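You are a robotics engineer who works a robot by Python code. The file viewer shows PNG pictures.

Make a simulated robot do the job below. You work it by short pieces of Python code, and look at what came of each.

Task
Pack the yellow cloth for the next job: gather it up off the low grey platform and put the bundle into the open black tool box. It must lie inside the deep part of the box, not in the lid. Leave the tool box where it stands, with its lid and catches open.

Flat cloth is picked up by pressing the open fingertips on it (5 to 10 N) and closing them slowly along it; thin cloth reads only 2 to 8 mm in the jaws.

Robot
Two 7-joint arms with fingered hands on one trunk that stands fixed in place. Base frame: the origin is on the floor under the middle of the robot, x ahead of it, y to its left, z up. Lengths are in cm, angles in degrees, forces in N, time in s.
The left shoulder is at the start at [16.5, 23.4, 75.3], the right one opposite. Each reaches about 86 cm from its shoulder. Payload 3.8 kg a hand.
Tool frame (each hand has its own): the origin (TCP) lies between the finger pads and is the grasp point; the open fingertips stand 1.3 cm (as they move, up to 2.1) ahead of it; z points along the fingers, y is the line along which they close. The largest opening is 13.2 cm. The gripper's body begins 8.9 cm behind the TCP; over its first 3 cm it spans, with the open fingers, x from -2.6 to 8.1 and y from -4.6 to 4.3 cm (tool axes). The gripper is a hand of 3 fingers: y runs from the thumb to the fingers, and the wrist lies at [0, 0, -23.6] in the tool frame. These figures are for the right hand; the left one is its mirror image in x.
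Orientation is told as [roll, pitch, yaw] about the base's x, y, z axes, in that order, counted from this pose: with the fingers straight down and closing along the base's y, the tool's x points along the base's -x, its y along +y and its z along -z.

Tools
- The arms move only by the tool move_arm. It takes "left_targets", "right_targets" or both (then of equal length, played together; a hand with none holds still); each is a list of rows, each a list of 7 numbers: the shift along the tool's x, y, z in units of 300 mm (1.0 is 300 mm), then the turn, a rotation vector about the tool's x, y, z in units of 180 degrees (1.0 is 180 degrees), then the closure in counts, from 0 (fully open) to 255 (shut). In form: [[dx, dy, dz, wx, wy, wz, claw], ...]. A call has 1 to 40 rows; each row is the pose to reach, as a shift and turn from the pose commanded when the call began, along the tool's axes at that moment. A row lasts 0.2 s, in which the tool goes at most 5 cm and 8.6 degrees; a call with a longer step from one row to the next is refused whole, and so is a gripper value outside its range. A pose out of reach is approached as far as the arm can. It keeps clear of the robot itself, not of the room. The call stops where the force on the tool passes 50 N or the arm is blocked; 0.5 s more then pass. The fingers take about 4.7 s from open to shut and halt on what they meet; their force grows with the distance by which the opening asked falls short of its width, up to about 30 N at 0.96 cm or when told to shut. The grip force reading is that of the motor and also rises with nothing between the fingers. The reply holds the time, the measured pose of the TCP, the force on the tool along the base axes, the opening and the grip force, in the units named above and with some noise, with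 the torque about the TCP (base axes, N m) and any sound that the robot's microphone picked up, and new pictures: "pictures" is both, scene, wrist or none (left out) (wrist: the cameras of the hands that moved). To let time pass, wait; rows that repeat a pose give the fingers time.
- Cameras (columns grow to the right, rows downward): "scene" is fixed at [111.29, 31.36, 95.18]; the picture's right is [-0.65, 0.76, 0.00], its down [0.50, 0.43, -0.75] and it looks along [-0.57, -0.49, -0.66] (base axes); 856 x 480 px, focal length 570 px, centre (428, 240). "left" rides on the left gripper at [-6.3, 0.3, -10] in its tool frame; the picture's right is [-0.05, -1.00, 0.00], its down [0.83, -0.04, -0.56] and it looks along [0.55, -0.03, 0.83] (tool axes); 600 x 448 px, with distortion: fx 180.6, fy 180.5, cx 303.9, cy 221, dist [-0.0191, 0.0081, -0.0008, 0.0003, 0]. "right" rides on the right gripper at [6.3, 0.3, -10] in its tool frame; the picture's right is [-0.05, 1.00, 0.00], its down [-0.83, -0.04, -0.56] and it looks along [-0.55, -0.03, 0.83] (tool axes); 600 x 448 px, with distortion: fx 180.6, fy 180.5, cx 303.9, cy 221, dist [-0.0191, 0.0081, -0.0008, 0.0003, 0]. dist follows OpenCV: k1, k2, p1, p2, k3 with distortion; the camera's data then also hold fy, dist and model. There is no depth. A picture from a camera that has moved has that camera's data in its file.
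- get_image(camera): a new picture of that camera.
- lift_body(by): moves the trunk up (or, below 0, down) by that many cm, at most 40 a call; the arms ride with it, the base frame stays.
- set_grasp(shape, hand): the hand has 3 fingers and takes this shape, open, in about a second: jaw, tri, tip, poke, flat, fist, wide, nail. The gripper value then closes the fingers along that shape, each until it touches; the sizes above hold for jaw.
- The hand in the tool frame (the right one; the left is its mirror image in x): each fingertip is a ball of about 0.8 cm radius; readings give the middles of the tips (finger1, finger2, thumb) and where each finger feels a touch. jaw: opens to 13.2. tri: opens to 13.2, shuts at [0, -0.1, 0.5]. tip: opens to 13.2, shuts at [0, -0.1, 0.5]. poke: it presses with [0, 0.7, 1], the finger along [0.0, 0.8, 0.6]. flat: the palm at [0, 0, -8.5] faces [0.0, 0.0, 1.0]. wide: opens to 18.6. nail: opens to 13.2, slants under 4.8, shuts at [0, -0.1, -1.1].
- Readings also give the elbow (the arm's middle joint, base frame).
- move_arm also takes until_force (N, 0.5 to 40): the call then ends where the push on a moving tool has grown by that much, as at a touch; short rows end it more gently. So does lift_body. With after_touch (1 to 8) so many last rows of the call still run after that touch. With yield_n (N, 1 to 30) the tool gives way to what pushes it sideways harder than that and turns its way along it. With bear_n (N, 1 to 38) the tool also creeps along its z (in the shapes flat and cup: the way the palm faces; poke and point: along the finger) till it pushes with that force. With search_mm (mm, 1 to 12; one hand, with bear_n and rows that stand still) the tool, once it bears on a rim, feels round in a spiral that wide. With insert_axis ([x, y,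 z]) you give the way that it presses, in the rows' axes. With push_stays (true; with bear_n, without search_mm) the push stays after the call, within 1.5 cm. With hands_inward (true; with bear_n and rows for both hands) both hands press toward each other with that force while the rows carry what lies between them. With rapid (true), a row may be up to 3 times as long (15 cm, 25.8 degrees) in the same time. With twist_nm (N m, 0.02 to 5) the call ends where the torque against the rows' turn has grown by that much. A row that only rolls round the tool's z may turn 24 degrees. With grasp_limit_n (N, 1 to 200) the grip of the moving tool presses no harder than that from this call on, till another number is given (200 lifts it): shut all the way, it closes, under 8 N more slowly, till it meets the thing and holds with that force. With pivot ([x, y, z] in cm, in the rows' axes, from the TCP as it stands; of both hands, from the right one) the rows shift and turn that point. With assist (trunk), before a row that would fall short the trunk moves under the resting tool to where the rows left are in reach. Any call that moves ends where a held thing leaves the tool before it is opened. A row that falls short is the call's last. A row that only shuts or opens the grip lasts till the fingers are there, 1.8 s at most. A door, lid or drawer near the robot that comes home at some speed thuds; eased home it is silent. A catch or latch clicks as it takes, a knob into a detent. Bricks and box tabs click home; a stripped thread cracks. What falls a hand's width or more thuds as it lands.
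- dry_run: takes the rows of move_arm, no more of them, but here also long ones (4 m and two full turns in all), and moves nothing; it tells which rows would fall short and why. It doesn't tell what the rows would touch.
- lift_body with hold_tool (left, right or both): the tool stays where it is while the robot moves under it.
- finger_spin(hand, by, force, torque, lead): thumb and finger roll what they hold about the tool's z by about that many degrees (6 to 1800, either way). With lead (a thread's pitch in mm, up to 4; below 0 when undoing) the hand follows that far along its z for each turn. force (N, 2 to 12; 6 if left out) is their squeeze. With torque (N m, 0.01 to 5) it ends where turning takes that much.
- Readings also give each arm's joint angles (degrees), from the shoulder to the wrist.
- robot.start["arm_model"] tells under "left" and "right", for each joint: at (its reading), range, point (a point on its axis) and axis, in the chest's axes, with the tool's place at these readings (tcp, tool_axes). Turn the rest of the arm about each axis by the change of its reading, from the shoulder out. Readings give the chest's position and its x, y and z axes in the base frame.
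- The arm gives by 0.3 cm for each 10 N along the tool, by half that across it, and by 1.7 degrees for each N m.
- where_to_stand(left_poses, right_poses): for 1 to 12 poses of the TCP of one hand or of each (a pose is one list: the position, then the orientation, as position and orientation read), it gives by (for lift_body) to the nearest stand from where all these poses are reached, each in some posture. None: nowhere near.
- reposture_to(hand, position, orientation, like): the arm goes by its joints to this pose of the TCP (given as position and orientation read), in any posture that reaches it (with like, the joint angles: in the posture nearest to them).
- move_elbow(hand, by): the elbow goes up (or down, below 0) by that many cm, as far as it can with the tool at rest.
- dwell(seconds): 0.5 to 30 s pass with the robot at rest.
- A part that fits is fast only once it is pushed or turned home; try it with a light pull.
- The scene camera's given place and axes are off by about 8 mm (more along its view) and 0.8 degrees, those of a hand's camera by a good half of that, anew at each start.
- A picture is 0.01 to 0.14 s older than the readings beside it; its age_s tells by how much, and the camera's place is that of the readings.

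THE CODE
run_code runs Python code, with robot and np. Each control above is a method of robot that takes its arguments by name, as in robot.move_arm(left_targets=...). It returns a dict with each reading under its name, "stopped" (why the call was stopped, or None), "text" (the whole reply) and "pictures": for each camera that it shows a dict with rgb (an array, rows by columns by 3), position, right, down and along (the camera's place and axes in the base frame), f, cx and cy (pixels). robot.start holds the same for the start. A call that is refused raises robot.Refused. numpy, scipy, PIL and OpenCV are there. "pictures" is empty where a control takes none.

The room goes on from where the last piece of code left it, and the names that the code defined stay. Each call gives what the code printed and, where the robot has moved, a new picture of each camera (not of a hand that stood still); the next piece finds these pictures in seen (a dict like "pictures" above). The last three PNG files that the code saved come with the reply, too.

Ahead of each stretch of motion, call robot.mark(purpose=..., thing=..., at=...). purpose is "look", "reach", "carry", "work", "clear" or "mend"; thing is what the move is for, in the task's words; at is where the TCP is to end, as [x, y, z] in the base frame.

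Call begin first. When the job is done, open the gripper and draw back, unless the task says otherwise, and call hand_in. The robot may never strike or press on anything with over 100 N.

Request:
begin()

```text
The code runs in /workdir/runs/start0.
time_s: 0.0
left_position: [52.92, 11.51, 61.07]
left_orientation: [0.0, 0.0, 0.0]
left_force: [0.0, -0.7, 0.5]
left_moment: [0.01, 0.0, -0.01]
left_grip_width: 13.19
left_finger_force: 0.0
left_shape: jaw
left_fingertips: [[-1.13, 7.41, 0.47], [1.2, 7.33, 0.49], [-0.02, -7.52, 0.4]]
left_joint angles: [116.9, 56.7, -43.6, 112.2, -88.4, 115.2, -9.7]
left_elbow: [45.64, 37.23, 72.23]
right_position: [50.95, -33.14, 57.25]
right_orientation: [0.0, 0.0, 0.0]
right_force: [0.3, 0.1, 0.4]
right_moment: [0.0, 0.0, 0.02]
right_grip_width: 13.21
right_finger_force: 0.0
right_shape: jaw
right_fingertips: [[1.26, 7.33, 0.49], [-1.25, 7.38, 0.53], [0.04, -7.51, 0.44]]
right_joint angles: [78.6, 91.7, -16.6, 117.9, 95.0, -102.7, -41.2]
right_elbow: [29.45, -52.88, 74.01]
trunk travel left (down, up): [-6.5, 41.7]
chest position: [11.87, -0.0, 76.07]
chest axes: [[0.6896, -0.0001, -0.7242], [0.0002, 1.0, 0.0], [0.7242, -0.0001, 0.6896]]
at 0 s; pictures: scene, right, left
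```

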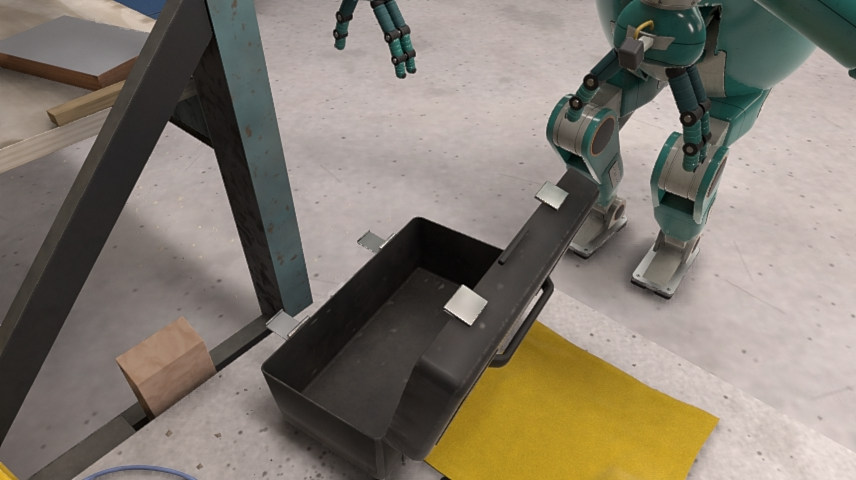

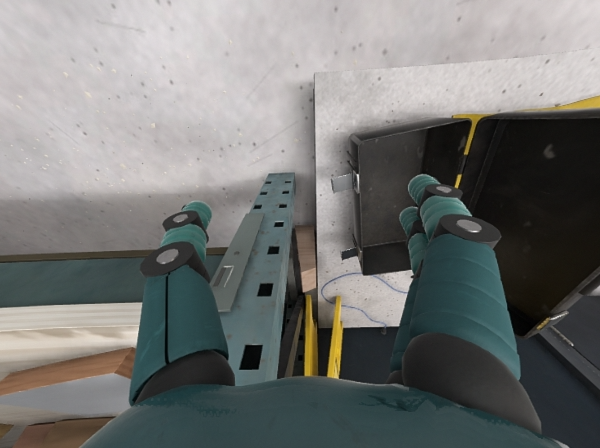

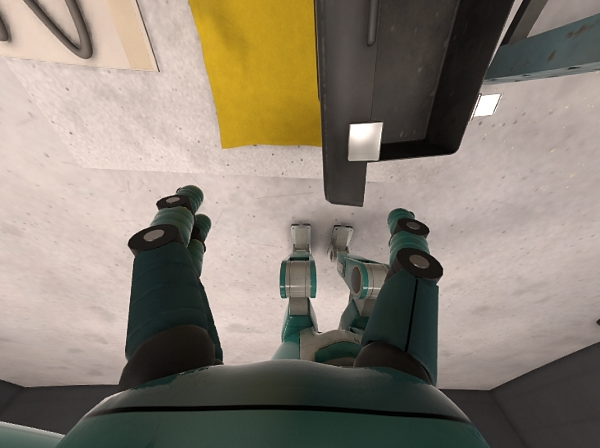

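```python
from PIL import Image
import cv2
S=robot.start
for k,v in S.items():
    if k not in('pictures','text'): print(k,v)
for n,p in S['pictures'].items():
    print(n,{k:v for k,v in p.items() if k!='rgb'})
    Image.fromarray(p['rgb']).resize((p['rgb'].shape[1]*2,p['rgb'].shape[0]*2),Image.LANCZOS).save(f'{n}0.png')
```

```text
stopped None
time_s 0.0
left_position [52.92, 11.51, 61.07]
left_orientation [0.0, 0.0, 0.0]
left_force [0.0, -0.7, 0.5]
left_moment [0.01, 0.0, -0.01]
left_grip_width 13.19
left_finger_force 0.0
left_shape jaw
left_fingertips [[-1.13, 7.41, 0.47], [1.2, 7.33, 0.49], [-0.02, -7.52, 0.4]]
left_joint angles [116.9, 56.7, -43.6, 112.2, -88.4, 115.2, -9.7]
left_elbow [45.64, 37.23, 72.23]
right_position [50.95, -33.14, 57.25]
right_orientation [0.0, 0.0, 0.0]
right_force [0.3, 0.1, 0.4]
right_moment [0.0, 0.0, 0.02]
right_grip_width 13.21
right_finger_force 0.0
right_shape jaw
right_fingertips [[1.26, 7.33, 0.49], [-1.25, 7.38, 0.53], [0.04, -7.51, 0.44]]
right_joint angles [78.6, 91.7, -16.6, 117.9, 95.0, -102.7, -41.2]
right_elbow [29.45, -52.88, 74.01]
trunk travel left (down, up) [-6.5, 41.7]
chest position [11.87, -0.0, 76.07]
chest axes [[0.6896, -0.0001, -0.7242], [0.0002, 1.0, 0.0], [0.7242, -0.0001, 0.6896]]
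arm_model {'left': {'at': [116.94, 56.69, -43.56, 112.23, -88.42, 115.16, -9.71], 'range': [[-66.0, 170.0], [-23.0, 147.0], [-147.0, 147.0], [2.0, 144.0], [-164.0, 164.0], [-115.0, 115.0], [-172.0, 172.0]], 'point': [[2.0, 17.39, 0.0], [3.82, 23.42, 2.83], [10.47, 28.29, 7.88], [26.18, 37.44, 21.58], [26.2, 29.47, 27.59], [22.11, 11.42, 35.76], [26.09, 11.42, 31.97]], 'axis': [[0.0, -0.9553, -0.2955], [-0.4531, -0.2634, 0.8516], [-0.6878, -0.5044, -0.522], [0.7232, -0.4144, -0.5526], [0.2024, 0.8921, -0.404], [0.68, 0.1688, 0.7135], [-0.7239, 0.0001, 0.6899]], 'slides': [False, False, False, False, False, False, False], 'tcp': [39.22, 11.42, 19.46], 'tool_axes': [[-0.6899, -0.0002, -0.7239], [-0.0001, 1.0, -0.0002], [0.7239, -0.0001, -0.6899]]}, 'right': {'at': [78.57, 91.74, -16.63, 117.93, 95.0, -102.71, -41.21], 'range': [[-66.0, 170.0], [-23.0, 147.0], [-147.0, 147.0], [2.0, 144.0], [-164.0, 164.0], [-115.0, 115.0], [-172.0, 172.0]], 'point': [[2.0, -17.39, 0.0], [4.0, -23.81, 1.56], [6.52, -32.86, 3.83], [13.78, -53.01, 11.55], [17.81, -48.0, 19.18], [23.56, -33.15, 31.66], [27.54, -33.15, 27.87]], 'axis': [[0.0, -0.9553, 0.2955], [-0.1982, -0.2897, -0.9364], [0.2611, -0.9364, 0.2344], [-0.8485, -0.1069, 0.5183], [0.2844, 0.7339, 0.6168], [0.5186, -0.6589, 0.5449], [0.7241, -0.0006, -0.6897]], 'slides': [False, False, False, False, False, False, False], 'tcp': [40.68, -33.17, 15.36], 'tool_axes': [[-0.6897, 0.0001, -0.7241], [0.0005, 1.0, -0.0003], [0.7241, -0.0006, -0.6897]]}}
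scene {'position': array([111.29,  31.36,  95.18]), 'right': array([-0.6516,  0.7586,  0.    ]), 'down': array([ 0.5023,  0.4315, -0.7494]), 'along': array([-0.5684, -0.4883, -0.6621]), 'f': 570.5, 'cx': 428.0, 'cy': 240.0, 'age_s': 0.109}
right {'position': array([ 44.69, -32.86,  67.29]), 'right': array([5.260e-02, 9.986e-01, 4.000e-04]), 'down': array([ 0.8298, -0.0439,  0.5563]), 'along': array([ 0.5556, -0.0289, -0.831 ]), 'f': 180.6, 'cx': 303.9, 'cy': 221.0, 'fy': 180.5, 'dist': array([-0.0191,  0.0081, -0.0008,  0.0003,  0.    ]), 'model': 'radial', 'age_s': 0.136}
left {'position': array([59.38, 11.76, 71.32]), 'right': array([ 5.120e-02, -9.986e-01, -2.000e-04]), 'down': array([-0.8309, -0.0428,  0.5547]), 'along': array([-0.5539, -0.0282, -0.832 ]), 'f': 180.6, 'cx': 303.9, 'cy': 221.0, 'fy': 180.5, 'dist': array([-0.0191,  0.0081, -0.0008,  0.0003,  0.    ]), 'model': 'radial', 'age_s': 0.113}
at 0 s; pictures: scene0.png, right0.png, left0.png
```

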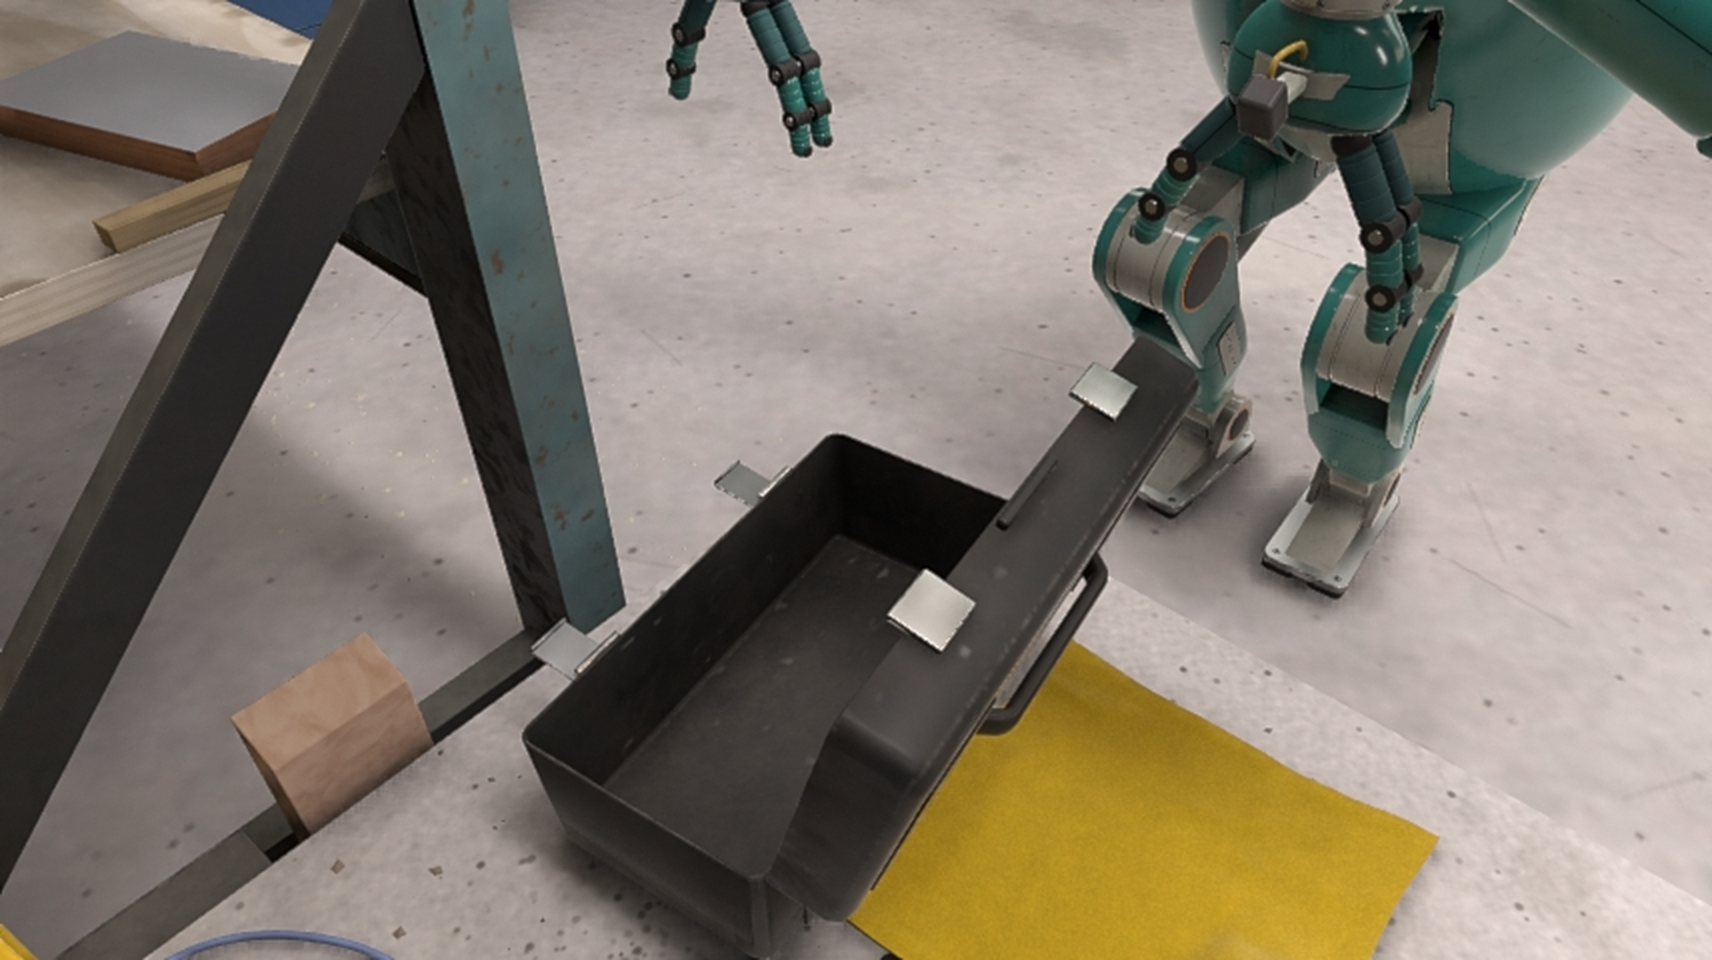

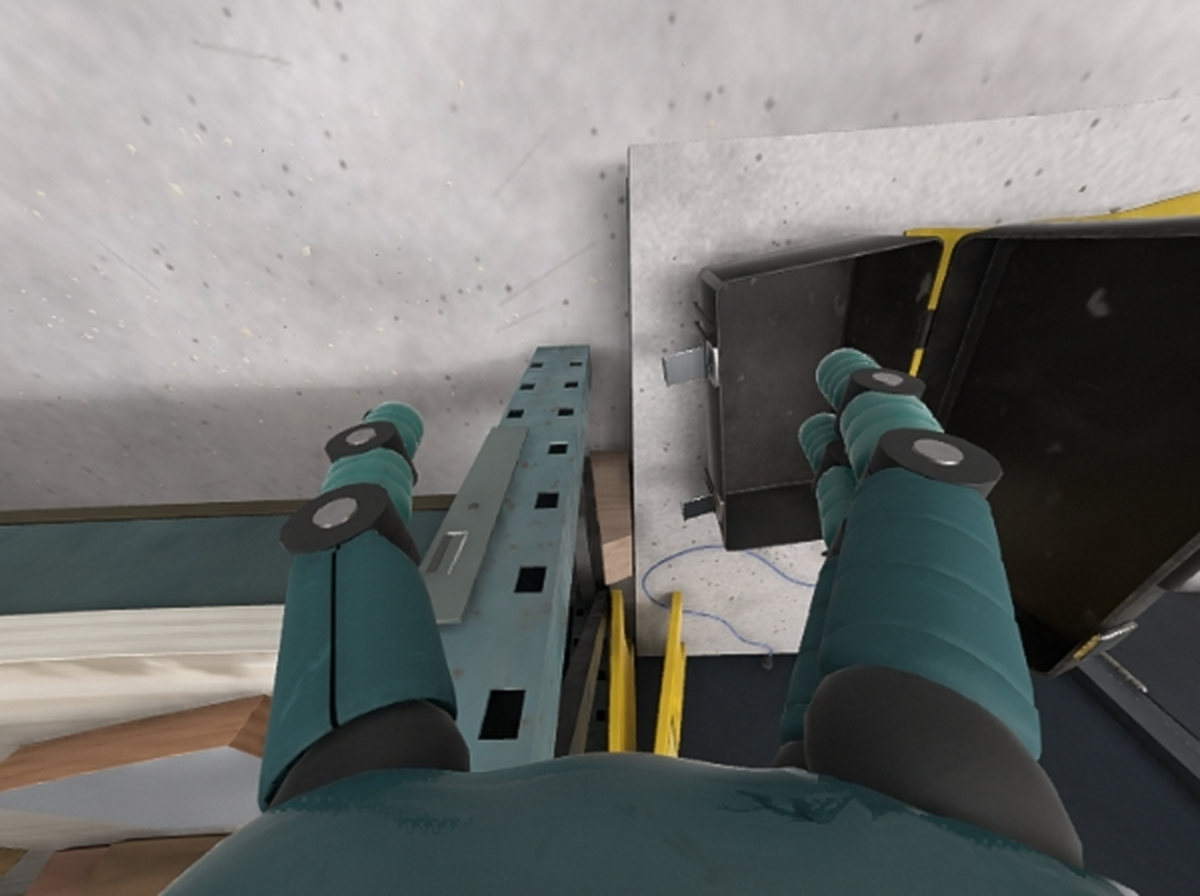

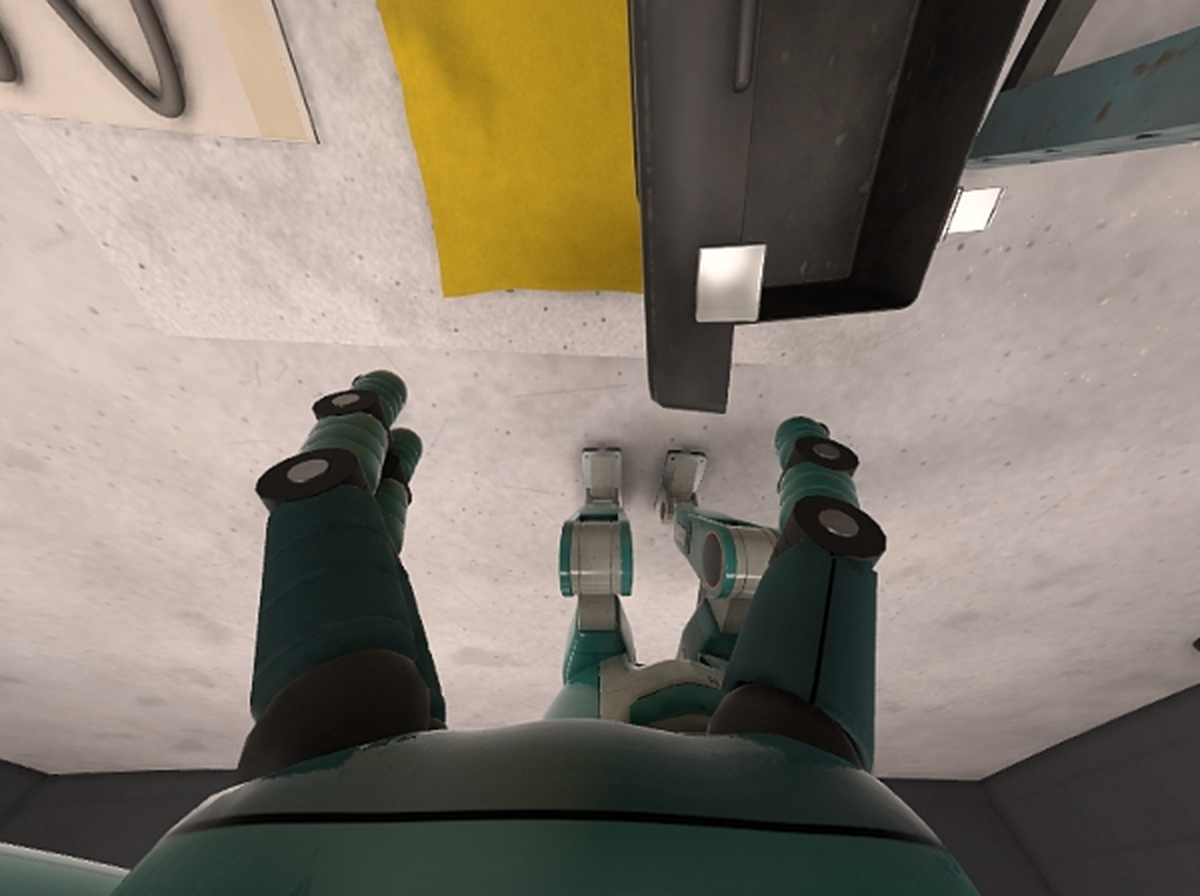

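```python
def ray(p,u,v):
    if 'dist' in p:
        K=np.array([[p['f'],0,p['cx']],[0,p.get('fy',p['f']),p['cy']],[0,0,1]])
        x,y=cv2.undistortPoints(np.array([[[u,v]]],float),K,np.array(p['dist']))[0,0]
    else: x,y=(u-p['cx'])/p['f'],(v-p['cy'])/p['f']
    d=np.array(p['along'])+x*np.array(p['right'])+y*np.array(p['down'])
    return np.array(p['position'],float),d/np.linalg.norm(d)
def tri(*obs):
    A=np.zeros((3,3));b=np.zeros(3);R=[]
    for p,u,v in obs:
        o,d=ray(p,u,v);M=np.eye(3)-np.outer(d,d);A+=M;b+=M@o;R.append((o,M))
    X=np.linalg.solve(A,b)
    return X.round(1),[round(float(np.linalg.norm(M@(X-o))),2) for o,M in R]
def onz(p,u,v,z):
    o,d=ray(p,u,v);return (o+d*(z-o[2])/d[2]).round(1)
def proj(p,X):
    X=np.atleast_2d(np.array(X,float))-p['position']
    c=np.stack([X@p['right'],X@p['down'],X@p['along']],1)
    K=np.array([[p['f'],0,p['cx']],[0,p.get('fy',p['f']),p['cy']],[0,0,1]])
    return cv2.projectPoints(c,np.zeros(3),np.zeros(3),K,np.array(p.get('dist',np.zeros(5)),float))[0][:,0]
sc,L,Rr=[S['pictures'][k] for k in('scene','left','right')]
def h(p,u,v):return (p,u/2,v/2)
print('cloth corner',tri(h(sc,1438,838),h(L,444,297)))
print('rim near right',tri(h(sc,833,435),h(L,912,305),h(Rr,717,285)))
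print('rim far right',tri(h(sc,524,740),h(Rr,727,548)))
print('lid plate',tri(h(sc,1103,391),h(L,730,283)))
print('lid top corner',tri(h(sc,1140,338),h(L,725,412)))
print('lid top corner2',tri(h(sc,1198,375),h(L,655,402)))
print('catch',tri(h(sc,742,482),h(L,975,210),h(Rr,685,365)))
print('floor inner corner',tri(h(sc,838,535),h(L,850,277)))
print('far lid corner',tri(h(sc,835,725),h(Rr,1045,672)))
for n in ('scene','left','right'):
    im=S['pictures'][n]['rgb'].astype(float)/255
    Image.fromarray((im**0.55*255).astype('uint8')).resize((im.shape[1]*2,im.shape[0]*2),Image.LANCZOS).save(f'{n}g.png')
```

```text
cloth corner (array([47.1, 34.3, 17.7]), [0.02, 0.02])
rim near right (array([ 51.8, -22.5,  29.8]), [0.06, 0.14, 0.19])
rim far right (array([ 90.6, -16.6,  29.8]), [0.05, 0.05])
lid plate (array([56.2,  5.1, 50.7]), [0.04, 0.04])
lid top corner (array([47.8,  3.1, 49.7]), [0.02, 0.02])
lid top corner2 (array([47.9,  7.9, 48.8]), [0.02, 0.02])
catch (array([ 60.7, -25.1,  28.5]), [0.2, 0.03, 0.17])
floor inner corner (array([ 52.7, -21.3,  18.6]), [0.06, 0.06])
far lid corner (array([86.6,  9.1, 50.2]), [0.17, 0.17])
at 0 s; pictures: sceneg.png, leftg.png, rightg.png
```

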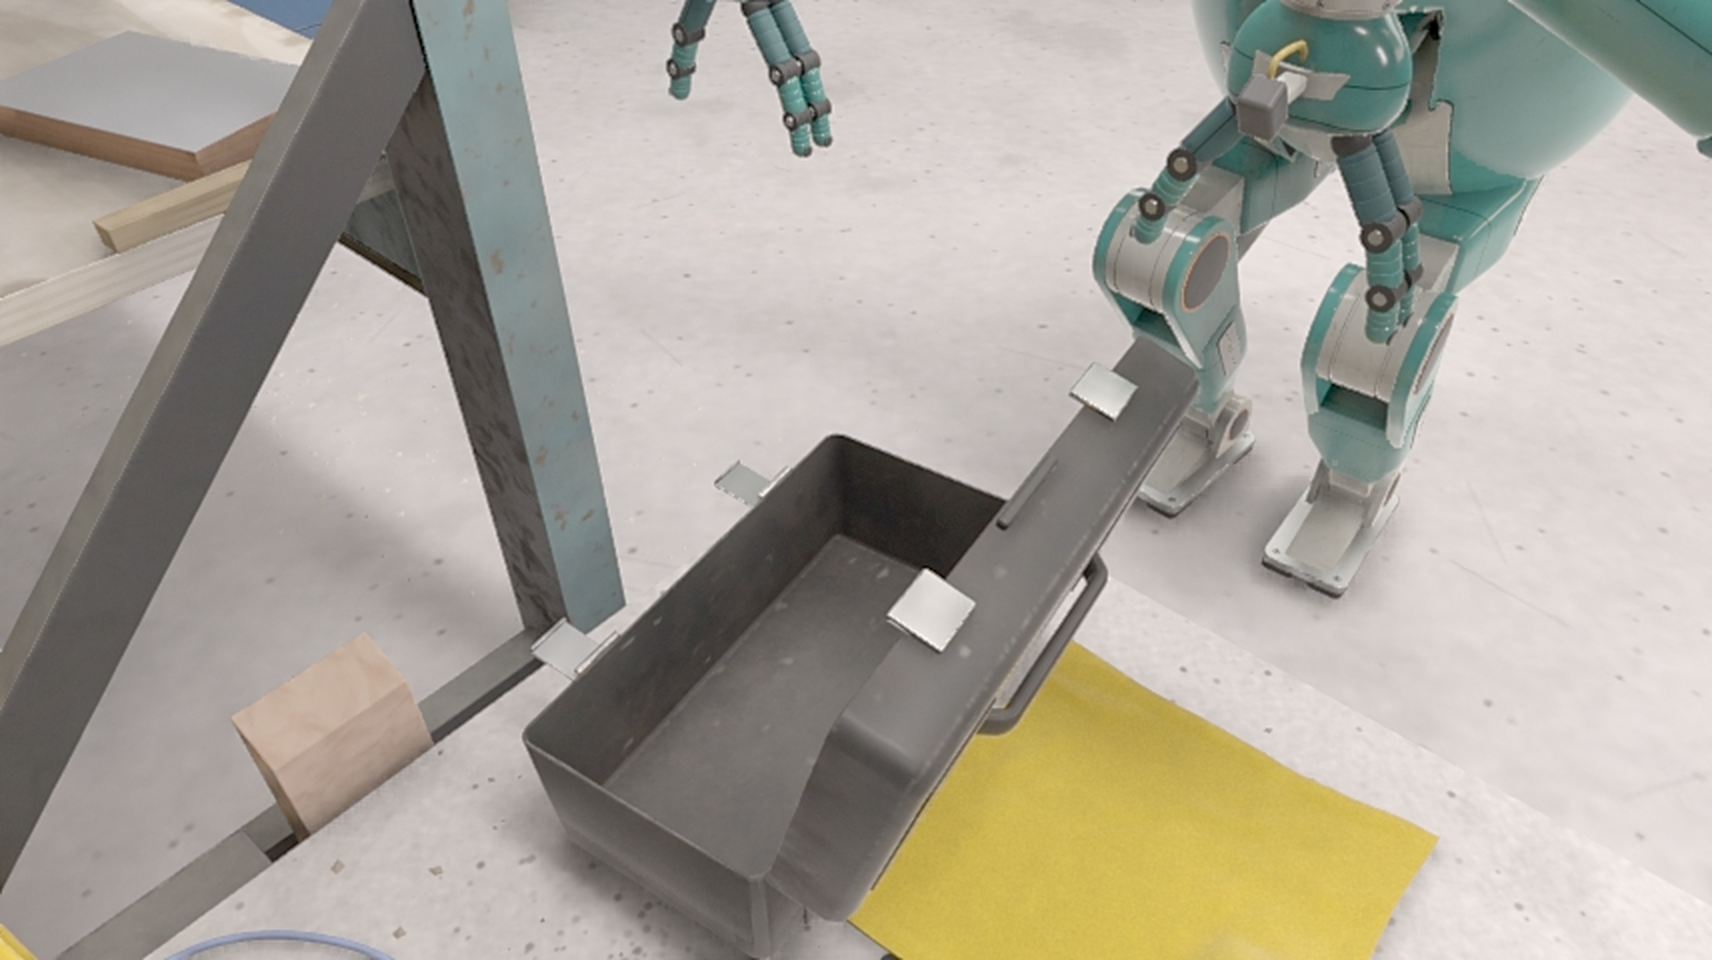

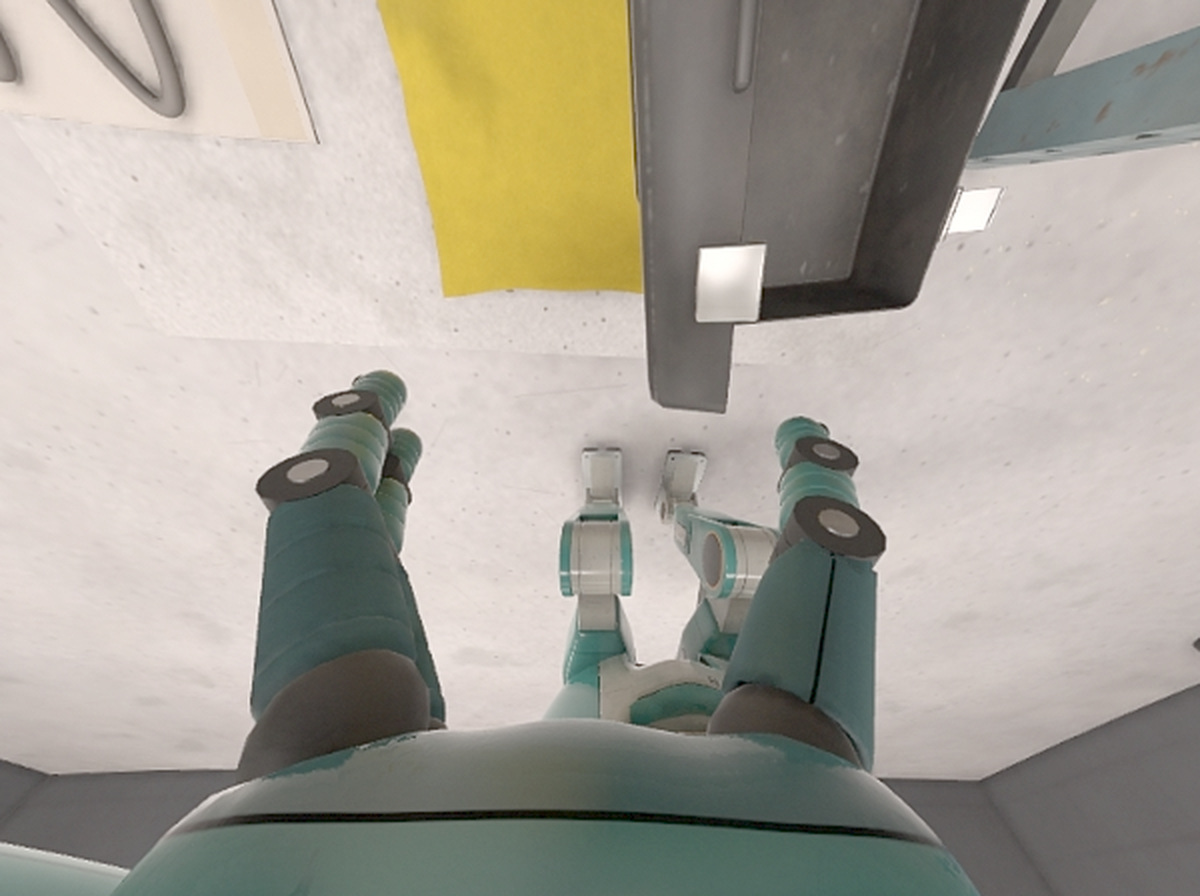

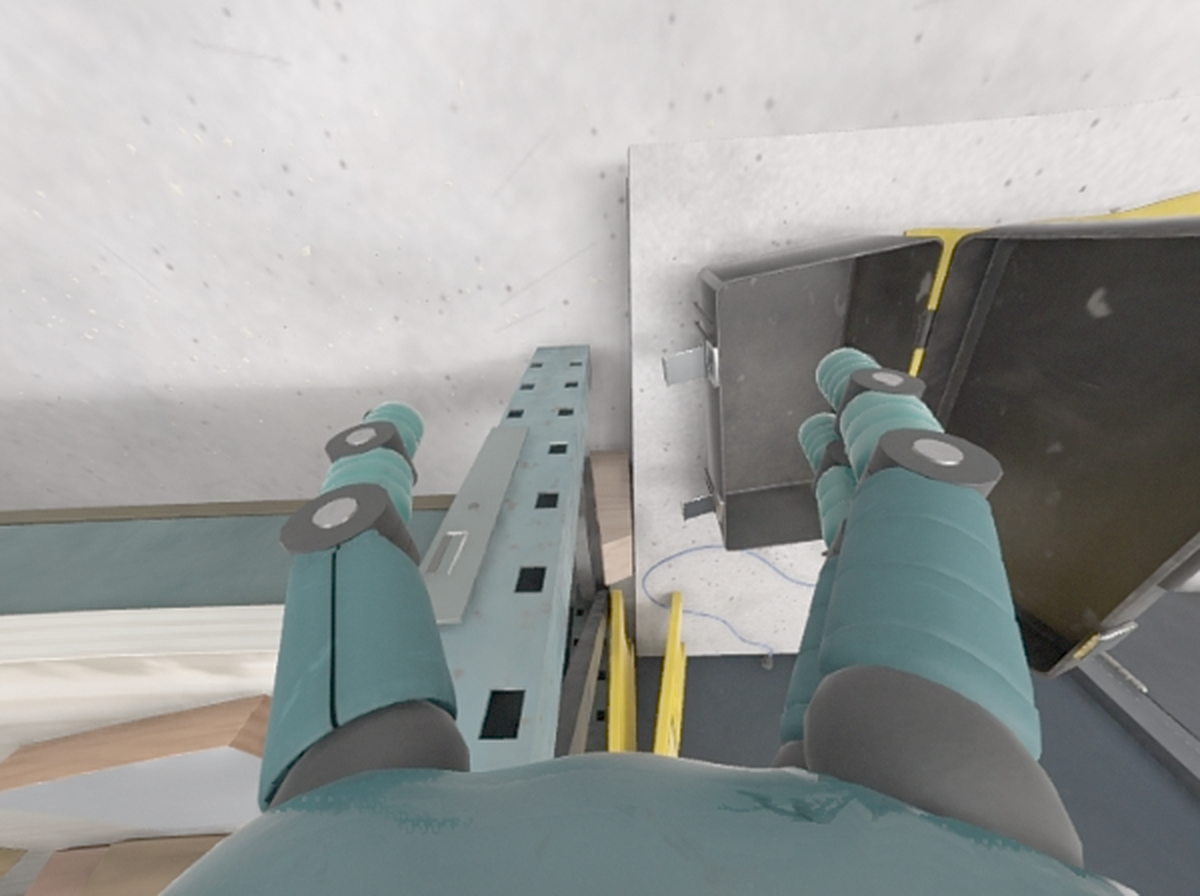

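```python
z=17.9
for nm,p,pts in [('sc',sc,[(1438,838),(1076,643),(850,921),(897,958),(1374,958)]),('L',L,[(444,297),(642,292),(378,0),(627,0),(316,142),(273,0)]),('R',Rr,[(905,233),(1199,192),(630,146)])]:
    for u,v in pts: print(nm,u,v,onz(p,u/2,v/2,z))
print('rim',[onz(sc,u/2,v/2,29.8) for u,v in[(833,435),(524,740),(757,880),(1003,500)]],onz(Rr,943/2,240/2,29.8))
def top(p,z,xr=(25,115),yr=(-45,65),s=8):
    xs=np.arange(xr[1],xr[0],-1/s);ys=np.arange(yr[1],yr[0],-1/s)
    X,Y=np.meshgrid(xs,ys,indexing='ij');P=np.stack([X.ravel(),Y.ravel(),np.full(X.size,z)],1)
    uv=proj(p,P).reshape(*X.shape,2).astype('float32')
    im=cv2.remap(p['rgb'],uv[...,0],uv[...,1],cv2.INTER_LINEAR)
    im[((P-p['position'])@p['along']).reshape(X.shape)<1]=0
    for x in range(-100,200,10):
        if xr[0]<x<xr[1]:
            r=int((xr[1]-x)*s);cv2.line(im,(0,r),(im.shape[1],r),(0,150,255),1);cv2.putText(im,str(x),(0,r),0,.5,(255,0,0))
        if yr[0]<x<yr[1]:
            c=int((yr[1]-x)*s);cv2.line(im,(c,0),(c,im.shape[0]),(0,150,255),1);cv2.putText(im,str(x),(c,14),0,.5,(255,0,0))
    return im
for n,p in(('a',sc),('b',L),('c',Rr)):Image.fromarray(top(p,z)).save(f'top{n}.png')
```

```text
sc 1438 838 [47.3 34.3 17.9]
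sc 1076 643 [48.8  3.2 17.9]
sc 850 921 [81.2  4.9 17.9]
sc 897 958 [81.1  9.2 17.9]
sc 1374 958 [59.5 34.3 17.9]
L 444 297 [47.1 34.3 17.9]
L 642 292 [49.2  6.5 17.9]
L 378 0 [74.7 35.2 17.9]
L 627 0 [76.1 10.8 17.9]
L 316 142 [63.5 45.7 17.9]
L 273 0 [74.  45.4 17.9]
R 905 233 [49.6  2.5 17.9]
R 1199 192 [47.9 32.8 17.9]
R 630 146 [ 39.8 -30.2  17.9]
rim [array([ 51.9, -22.5,  29.8]), array([ 90.5, -16.6,  29.8]), array([87.6,  2.9, 29.8]), array([49. , -5.7, 29.8])] [49.2 -2.3 29.8]
at 0 s; pictures: topa.png, topb.png, topc.png
```

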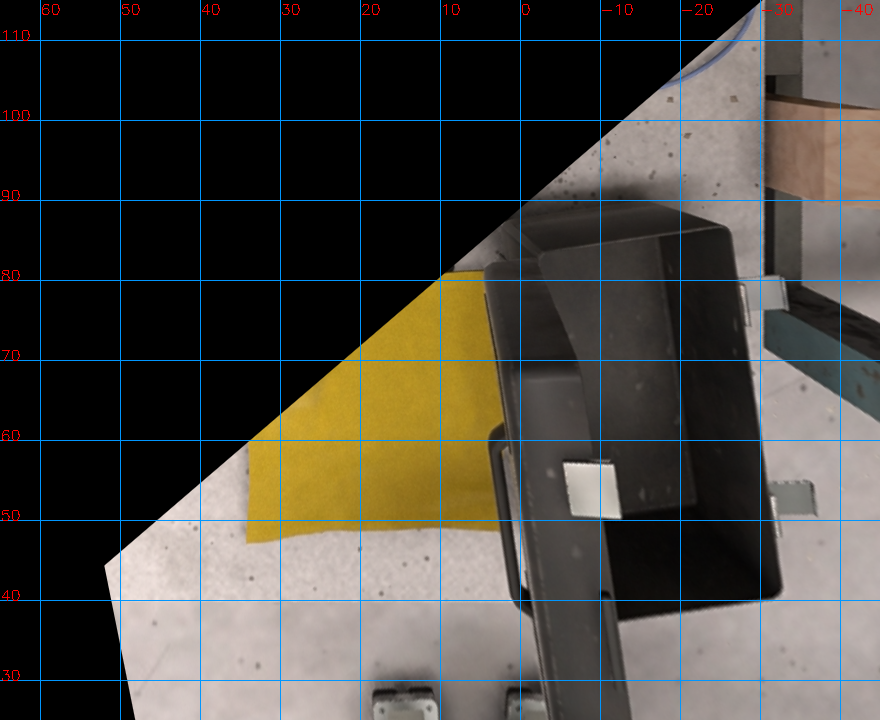

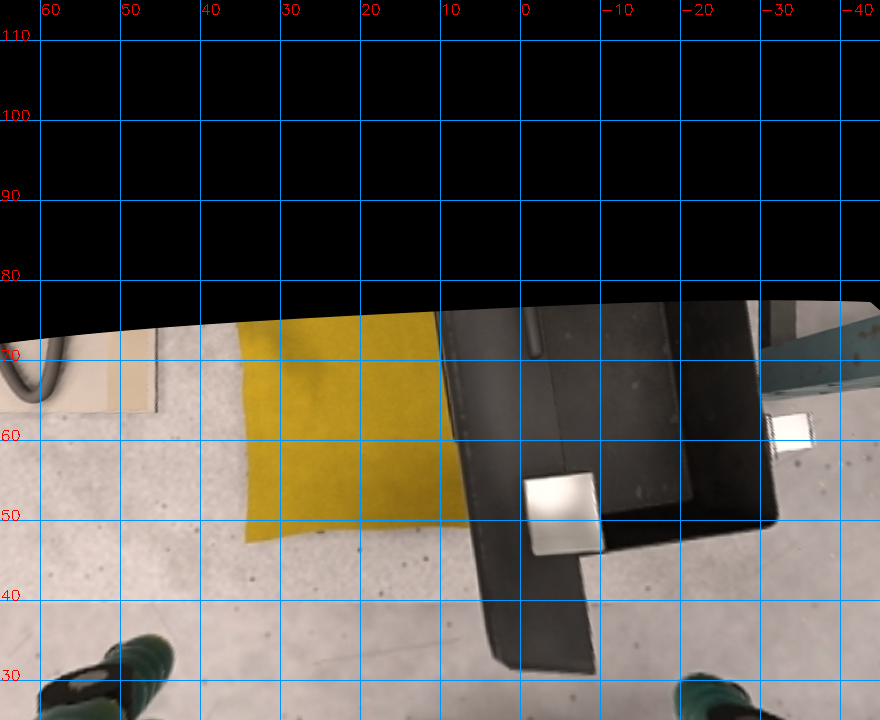

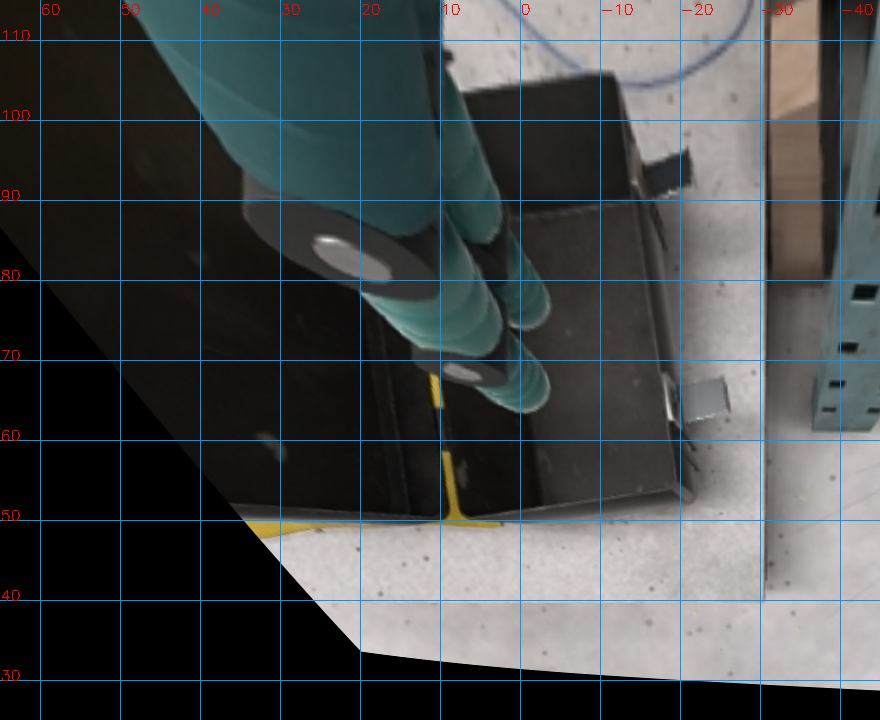

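```python
from scipy.spatial.transform import Rotation as Rot, Slerp
from scipy.interpolate import CubicSpline, PchipInterpolator
from scipy.optimize import least_squares
print('handle',tri(h(sc,1104,572),h(L,637,200)))
print([onz(sc,1016/2,726/2,z) for z in (36,37,38)])
R0=np.diag([-1.,1,-1])
def RM(o): return Rot.from_euler('xyz',o,degrees=True).as_matrix()@R0
cur={'p':np.array(S['left_position'],float),'o':np.array([0.,0,0])}
def rows_of(poses,base=None):
    base=base or cur
    Rb=RM(base['o']);out=[]
    for q in poses:
        q=np.array(q,float)
        out.append(list(Rb.T@(q[:3]-base['p'])/30)+list(Rot.from_matrix(Rb.T@RM(q[3:6])).as_rotvec()/np.pi)+[float(np.clip(q[6],0,255))])
    return out
def path(wps,step=3.0,ang=6.0,ease=True):
    W=np.array(wps,float)
    d=np.maximum(np.linalg.norm(np.diff(W[:,:3],axis=0),axis=1)/step,np.linalg.norm(np.diff(W[:,3:6],axis=0),axis=1)/ang)
    s=np.r_[0,np.cumsum(d)];f=PchipInterpolator(s,W)
    n=int(np.ceil(s[-1]))+(2 if ease else 0)
    w=np.ones(n)
    if ease and n>=4: w[0]=w[-1]=.33;w[1]=w[-2]=.67
    return f(np.cumsum(w)/w.sum()*s[-1])
AM=S['arm_model']['left']
def fk(q,cp,ca):
    T=np.eye(4);pts=[]
    for i in range(7):
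        a=np.array(AM['axis'][i]);p=np.array(AM['point'][i])
        pts.append((T@np.r_[p,1])[:3])
        R=Rot.from_rotvec(a/np.linalg.norm(a)*np.radians(q[i]-AM['at'][i])).as_matrix()
        M=np.eye(4);M[:3,:3]=R;M[:3,3]=p-R@p;T=T@M
    C=np.array(ca).T
    return np.array(cp)+C@(T@np.r_[AM['tcp'],1])[:3],C@T[:3,:3]@np.array(AM['tool_axes']).T,np.array(cp)+np.array(pts)@C.T
print(fk(S['left_joint angles'],S['chest position'],S['chest axes']))
for P in ([65,20.5,18.5,0,0,5],[64,24,50,0,-10,5],[64,20,76,0,-45,0],[66,-10,74,-15,-45,0],[66,-10,50,-10,-25,5],[66,-10,28,0,-15,8],[66,-10,28,0,0,8],[70,-10,40,-10,-25,8],[63,-11,27,0,-10,8]):
    r=robot.where_to_stand(left_poses=[P]);print(P,r['text'])
```

```text
handle (array([59.7,  9.4, 39.6]), [0.25, 0.25])
[array([71.7, 10.6, 36. ]), array([72.3, 11. , 37. ]), array([73. , 11.3, 38. ])]
(array([52.9993567 , 11.45128492, 61.0399059 ]), array([[-1.00000121e+00, -7.17564647e-04, -2.04364978e-03],
       [-7.65087327e-04,  9.99998872e-01,  1.27680928e-03],
       [ 2.04272637e-03,  1.31628141e-03, -1.00000061e+00]]), array([[13.252678  , 17.3898    , 74.6216    ],
       [16.55800626, 23.4197106 , 75.25382111],
       [24.79973023, 28.29130065, 73.91623994],
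       [45.5529528 , 37.44416768, 71.97368043],
       [49.92791471, 29.47345508, 76.09254355],
       [53.04303319, 11.41874669, 84.67138564],
       [53.03402237, 11.42631433, 79.17549826]]))
[65, 20.5, 18.5, 0, 0, 5] by: 0.0
[64, 24, 50, 0, -10, 5] by: 0.0
[64, 20, 76, 0, -45, 0] by: 0.0
[66, -10, 74, -15, -45, 0] by: 0.0
[66, -10, 50, -10, -25, 5] by: 0.0
[66, -10, 28, 0, -15, 8] by: None
[66, -10, 28, 0, 0, 8] by: None
[70, -10, 40, -10, -25, 8] by: 0.0
[63, -11, 27, 0, -10, 8] by: None
at 0 s; pictures: scene
```

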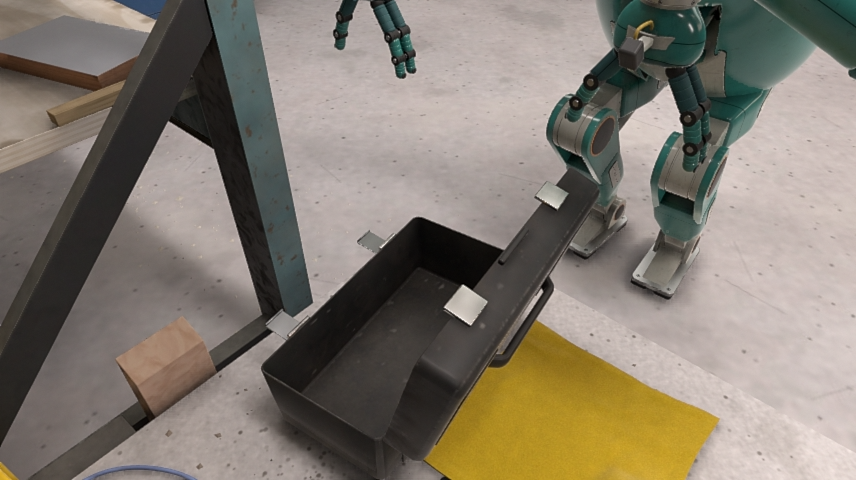

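```python
for x in (62,65,68):
  for z in (27,30,33):
    out=[]
    for o in ([0,-15,0],[-10,-15,0],[-10,-25,0],[0,-30,0],[-10,-35,0],[-20,-25,0],[-20,-35,0]):
        r=robot.where_to_stand(left_poses=[[x,-11,z]+o])
        w=np.array([x,-11,z])-23.6*RM(o)[:,2]
        out.append((r['text'][4:],round(float(np.linalg.norm(w-[16.5,23.4,75.3])),1)))
    print(x,z,out)
wp=[[58,21,56,0,0,3,0],[65,22,40,0,0,5,0],[65,20,18.5,0,0,5,0],[64,24,50,0,-10,5,0],[64,20,76,0,-45,0,0],[66,-10,74,-15,-45,0,0],[66,-10,50,-10,-25,5,0],[66,-11,28,-10,-25,5,0]]
print(robot.dry_run(left_targets=rows_of(wp))['text'])
```

```text
62 27 [('0.0', 58.2), ('0.0', 56.1), ('0.0', 54.2), ('0.0', 55.6), ('0.0', 53.0), ('0.0', 52.9), ('0.0', 51.7)]
62 30 [('0.0', 56.9), ('0.0', 54.8), ('0.0', 52.7), ('0.0', 54.2), ('0.0', 51.4), ('0.0', 51.3), ('0.0', 50.0)]
62 33 [('0.0', 55.8), ('0.0', 53.6), ('0.0', 51.4), ('0.0', 52.9), ('0.0', 49.9), ('0.0', 49.9), ('0.0', 48.5)]
65 27 [('None', 60.3), ('0.0', 58.2), ('0.0', 56.2), ('0.0', 57.5), ('0.0', 54.9), ('0.0', 54.9), ('0.0', 53.7)]
65 30 [('0.0', 59.0), ('0.0', 57.0), ('0.0', 54.8), ('0.0', 56.1), ('0.0', 53.3), ('0.0', 53.5), ('0.0', 52.1)]
65 33 [('0.0', 58.0), ('0.0', 55.8), ('0.0', 53.5), ('0.0', 54.8), ('0.0', 51.9), ('0.0', 52.1), ('0.0', 50.6)]
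68 27 [('None', 62.4), ('None', 60.5), ('0.0', 58.3), ('None', 59.5), ('0.0', 56.8), ('0.0', 57.1), ('0.0', 55.7)]
68 30 [('None', 61.2), ('None', 59.2), ('0.0', 56.9), ('0.0', 58.1), ('0.0', 55.4), ('0.0', 55.7), ('0.0', 54.2)]
68 33 [('None', 60.2), ('0.0', 58.1), ('0.0', 55.7), ('0.0', 56.9), ('0.0', 54.0), ('0.0', 54.4), ('0.0', 52.7)]
every row is in reach
left fingertips at the last pose, as now bent (base frame): [[67.2, -3.8, 26.9], [65.1, -3.9, 25.9], [66.3, -18.6, 28.9]]
at 0 s; pictures: scene
```

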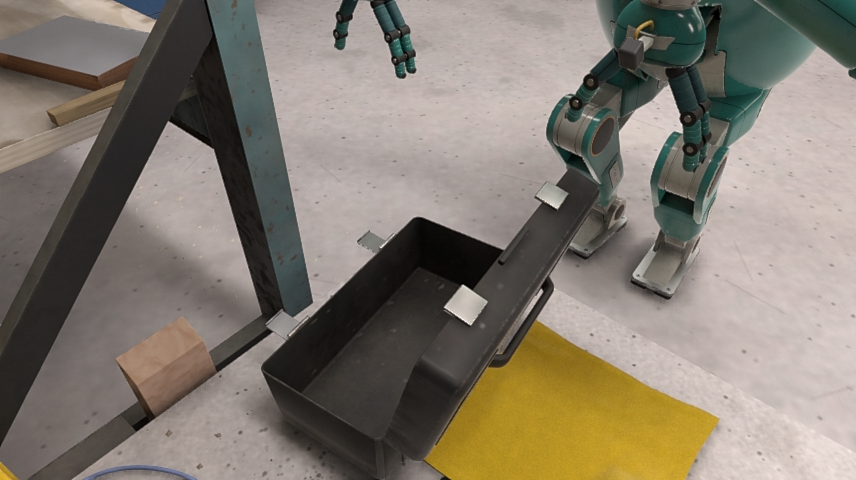

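```python
cur['g']=0
def here(): return list(cur['p'])+list(cur['o'])+[cur['g']]
def play(P,**kw):
    global last
    r=robot.move_arm(left_targets=rows_of(P),**kw);last=r
    if r['stopped'] or 'bear_n' in kw:
        cur['p']=np.array(r['left_position'],float);cur['o']=np.array(r['left_orientation'],float)
    else:
        cur['p']=np.array(P[-1][:3],float);cur['o']=np.array(P[-1][3:6],float)
    cur['g']=P[-1][6]
    print('\n'.join(l for l in r['text'].split('\n') if not l.startswith('right')));print('stopped',r['stopped'])
    return r
P=path([here(),[57.5,20.5,57,0,0,2,0],[63,23,43,0,0,4,0],[64.7,20,22.5,0,0,5,0]])
print(P.round(1)); print(robot.dry_run(left_targets=rows_of(P))['text'])
robot.mark(purpose='reach',thing='yellow cloth',at=[64.7,20,19.2])
r=play(P)
```

```text
[[53.3 12.6 60.9  0.   0.   0.2  0. ]
 [54.2 14.7 60.4  0.   0.   0.6  0. ]
 [55.5 17.5 59.4  0.   0.   1.1  0. ]
 [56.7 19.6 58.1  0.   0.   1.7  0. ]
 [57.8 20.7 56.5  0.   0.   2.1  0. ]
 [59.1 21.5 54.4  0.   0.   2.6  0. ]
 [60.4 22.1 51.7  0.   0.   3.   0. ]
 [61.5 22.6 48.7  0.   0.   3.4  0. ]
 [62.5 22.9 45.7  0.   0.   3.8  0. ]
 [63.  23.  42.8  0.   0.   4.   0. ]
 [63.4 22.9 40.   0.   0.   4.2  0. ]
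 [63.8 22.8 37.1  0.   0.   4.4  0. ]
 [64.1 22.5 34.3  0.   0.   4.6  0. ]
 [64.3 22.1 31.4  0.   0.   4.8  0. ]
 [64.5 21.6 28.4  0.   0.   4.9  0. ]
 [64.7 20.9 25.5  0.   0.   5.   0. ]
 [64.7 20.3 23.5  0.   0.   5.   0. ]
 [64.7 20.  22.5  0.   0.   5.   0. ]]
every row is in reach
left fingertips at the last pose, as now bent (base frame): [[65.3, 27.4, 22.0], [62.9, 27.2, 22.0], [65.4, 12.4, 22.1]]
time_s: 4.1
left_position: [64.59, 19.98, 22.38]
left_orientation: [0.0, 0.0, 5.1]
left_force: [-0.1, -0.6, -0.6]
left_moment: [-0.01, 0.0, 0.0]
left_grip_width: 13.19
left_finger_force: 0.1
left_shape: jaw
left_fingertips: [[-1.13, 7.41, 0.47], [1.2, 7.33, 0.49], [-0.02, -7.52, 0.4]]
left_joint angles: [96.0, 45.8, -68.8, 60.9, -110.5, 66.5, -45.7]
left_elbow: [42.01, 34.6, 58.71]
left joints allow a turn about the tool's z of: [130.0, -240.0]
trunk travel left (down, up): [-6.5, 41.7]
chest position: [11.78, 0.03, 76.21]
chest axes: [[0.6902, 0.0, -0.7236], [0.0, 1.0, 0.0], [0.7236, 0.0, 0.6902]]
stopped None
at 4 s; pictures: scene, left
```

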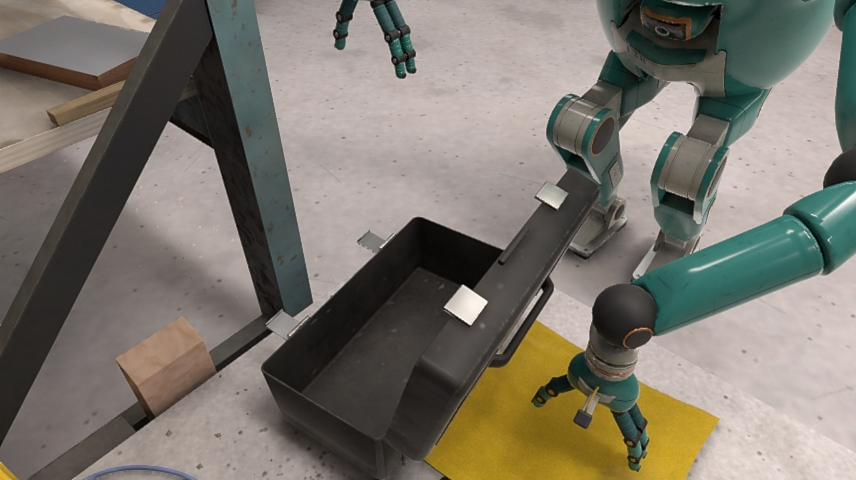

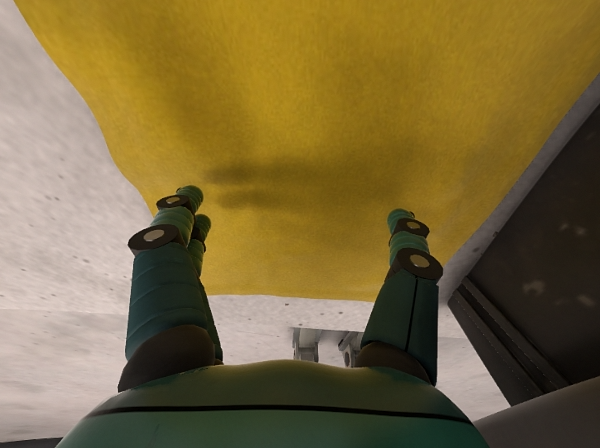

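```python
P=[[64.7,y,z,0,0,5,0] for y,z in[(19.8,22),(19.6,21.5),(19.4,21),(19.3,20.5),(19.2,20.1),(19.2,19.8),(19.2,19.5),(19.2,19.2),(19.2,18.9),(19.2,18.6),(19.2,18.3),(19.2,18.0)]]
r=play(P,until_force=4)
```

```text
time_s: 6.4
left_position: [64.69, 19.08, 19.58]
left_orientation: [0.1, 0.0, 5.1]
left_force: [-1.3, 0.0, 2.5]
left_moment: [0.02, 0.0, 0.02]
left_grip_width: 13.19
left_finger_force: 0.1
left_shape: jaw
left_fingertips: [[-1.18, 7.47, 0.42], [1.29, 7.5, 0.5], [-0.02, -7.52, 0.4]]
left_joint angles: [95.4, 40.8, -69.4, 53.2, -110.9, 63.5, -48.2]
left_elbow: [42.27, 32.18, 57.31]
left joints allow a turn about the tool's z of: [120.0, -230.0]
trunk travel left (down, up): [-6.6, 41.6]
chest position: [11.77, 0.03, 76.2]
chest axes: [[0.6903, 0.0, -0.7235], [0.0, 1.0, 0.0], [0.7235, 0.0, 0.6903]]
stopped in row 9 (left hand): the force on the tool changed by as much as was asked; the commanded pose now lies on the row's line, as far along as the tool got
stopped stopped in row 9 (left hand): the force on the tool changed by as much as was asked; the commanded pose now lies on the row's line, as far along as the tool got
at 6 s; pictures: scene, left
```

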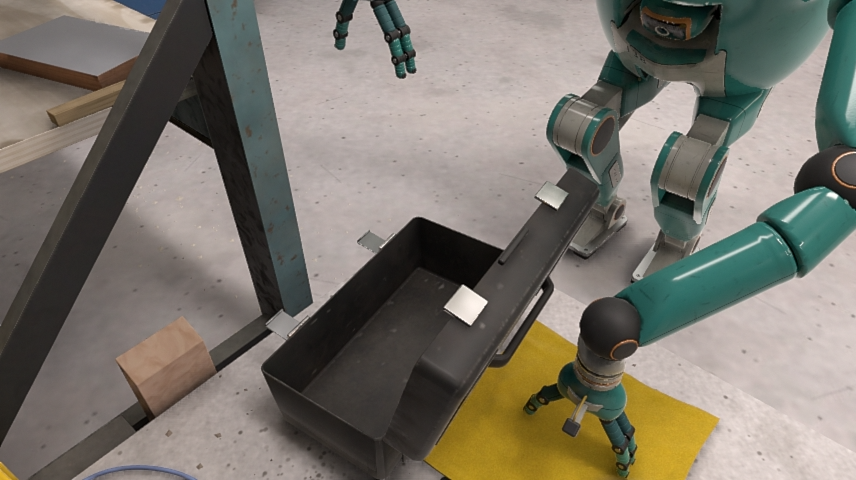

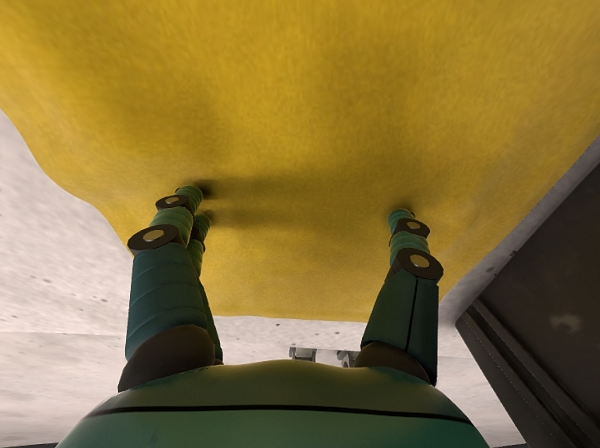

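```python
robot.mark(purpose='work',thing='yellow cloth',at=[64.7,19.1,19.5])
b=here()[:6]
P=[b+[0]]*4+[b+[g] for g in np.linspace(0,255,27)[1:]]+[b+[255]]*3
r=play(P,bear_n=7)
```

```text
time_s: 19.2
left_position: [64.84, 19.06, 19.38]
left_orientation: [0.0, -0.1, 5.1]
left_force: [-1.6, -0.4, 6.9]
left_mean force: [-0.34, 0.1, 6.11]
left_moment: [0.08, -0.01, 0.03]
left_grip_width: 1.25
left_finger_force: 30.2
left_shape: jaw
left_fingertips: [[-1.15, 0.96, 0.31], [1.21, 0.96, 0.27], [0.03, -1.04, 0.22]]
left_joint angles: [95.4, 40.5, -69.4, 52.6, -110.8, 63.2, -48.6]
left_elbow: [42.02, 32.3, 57.21]
left joints allow a turn about the tool's z of: [120.0, -230.0]
trunk travel left (down, up): [-6.6, 41.6]
chest position: [11.75, 0.02, 76.21]
chest axes: [[0.6905, 0.0001, -0.7233], [0.0, 1.0, 0.0001], [0.7233, -0.0001, 0.6905]]
stopped None
at 19 s; pictures: scene, left
```

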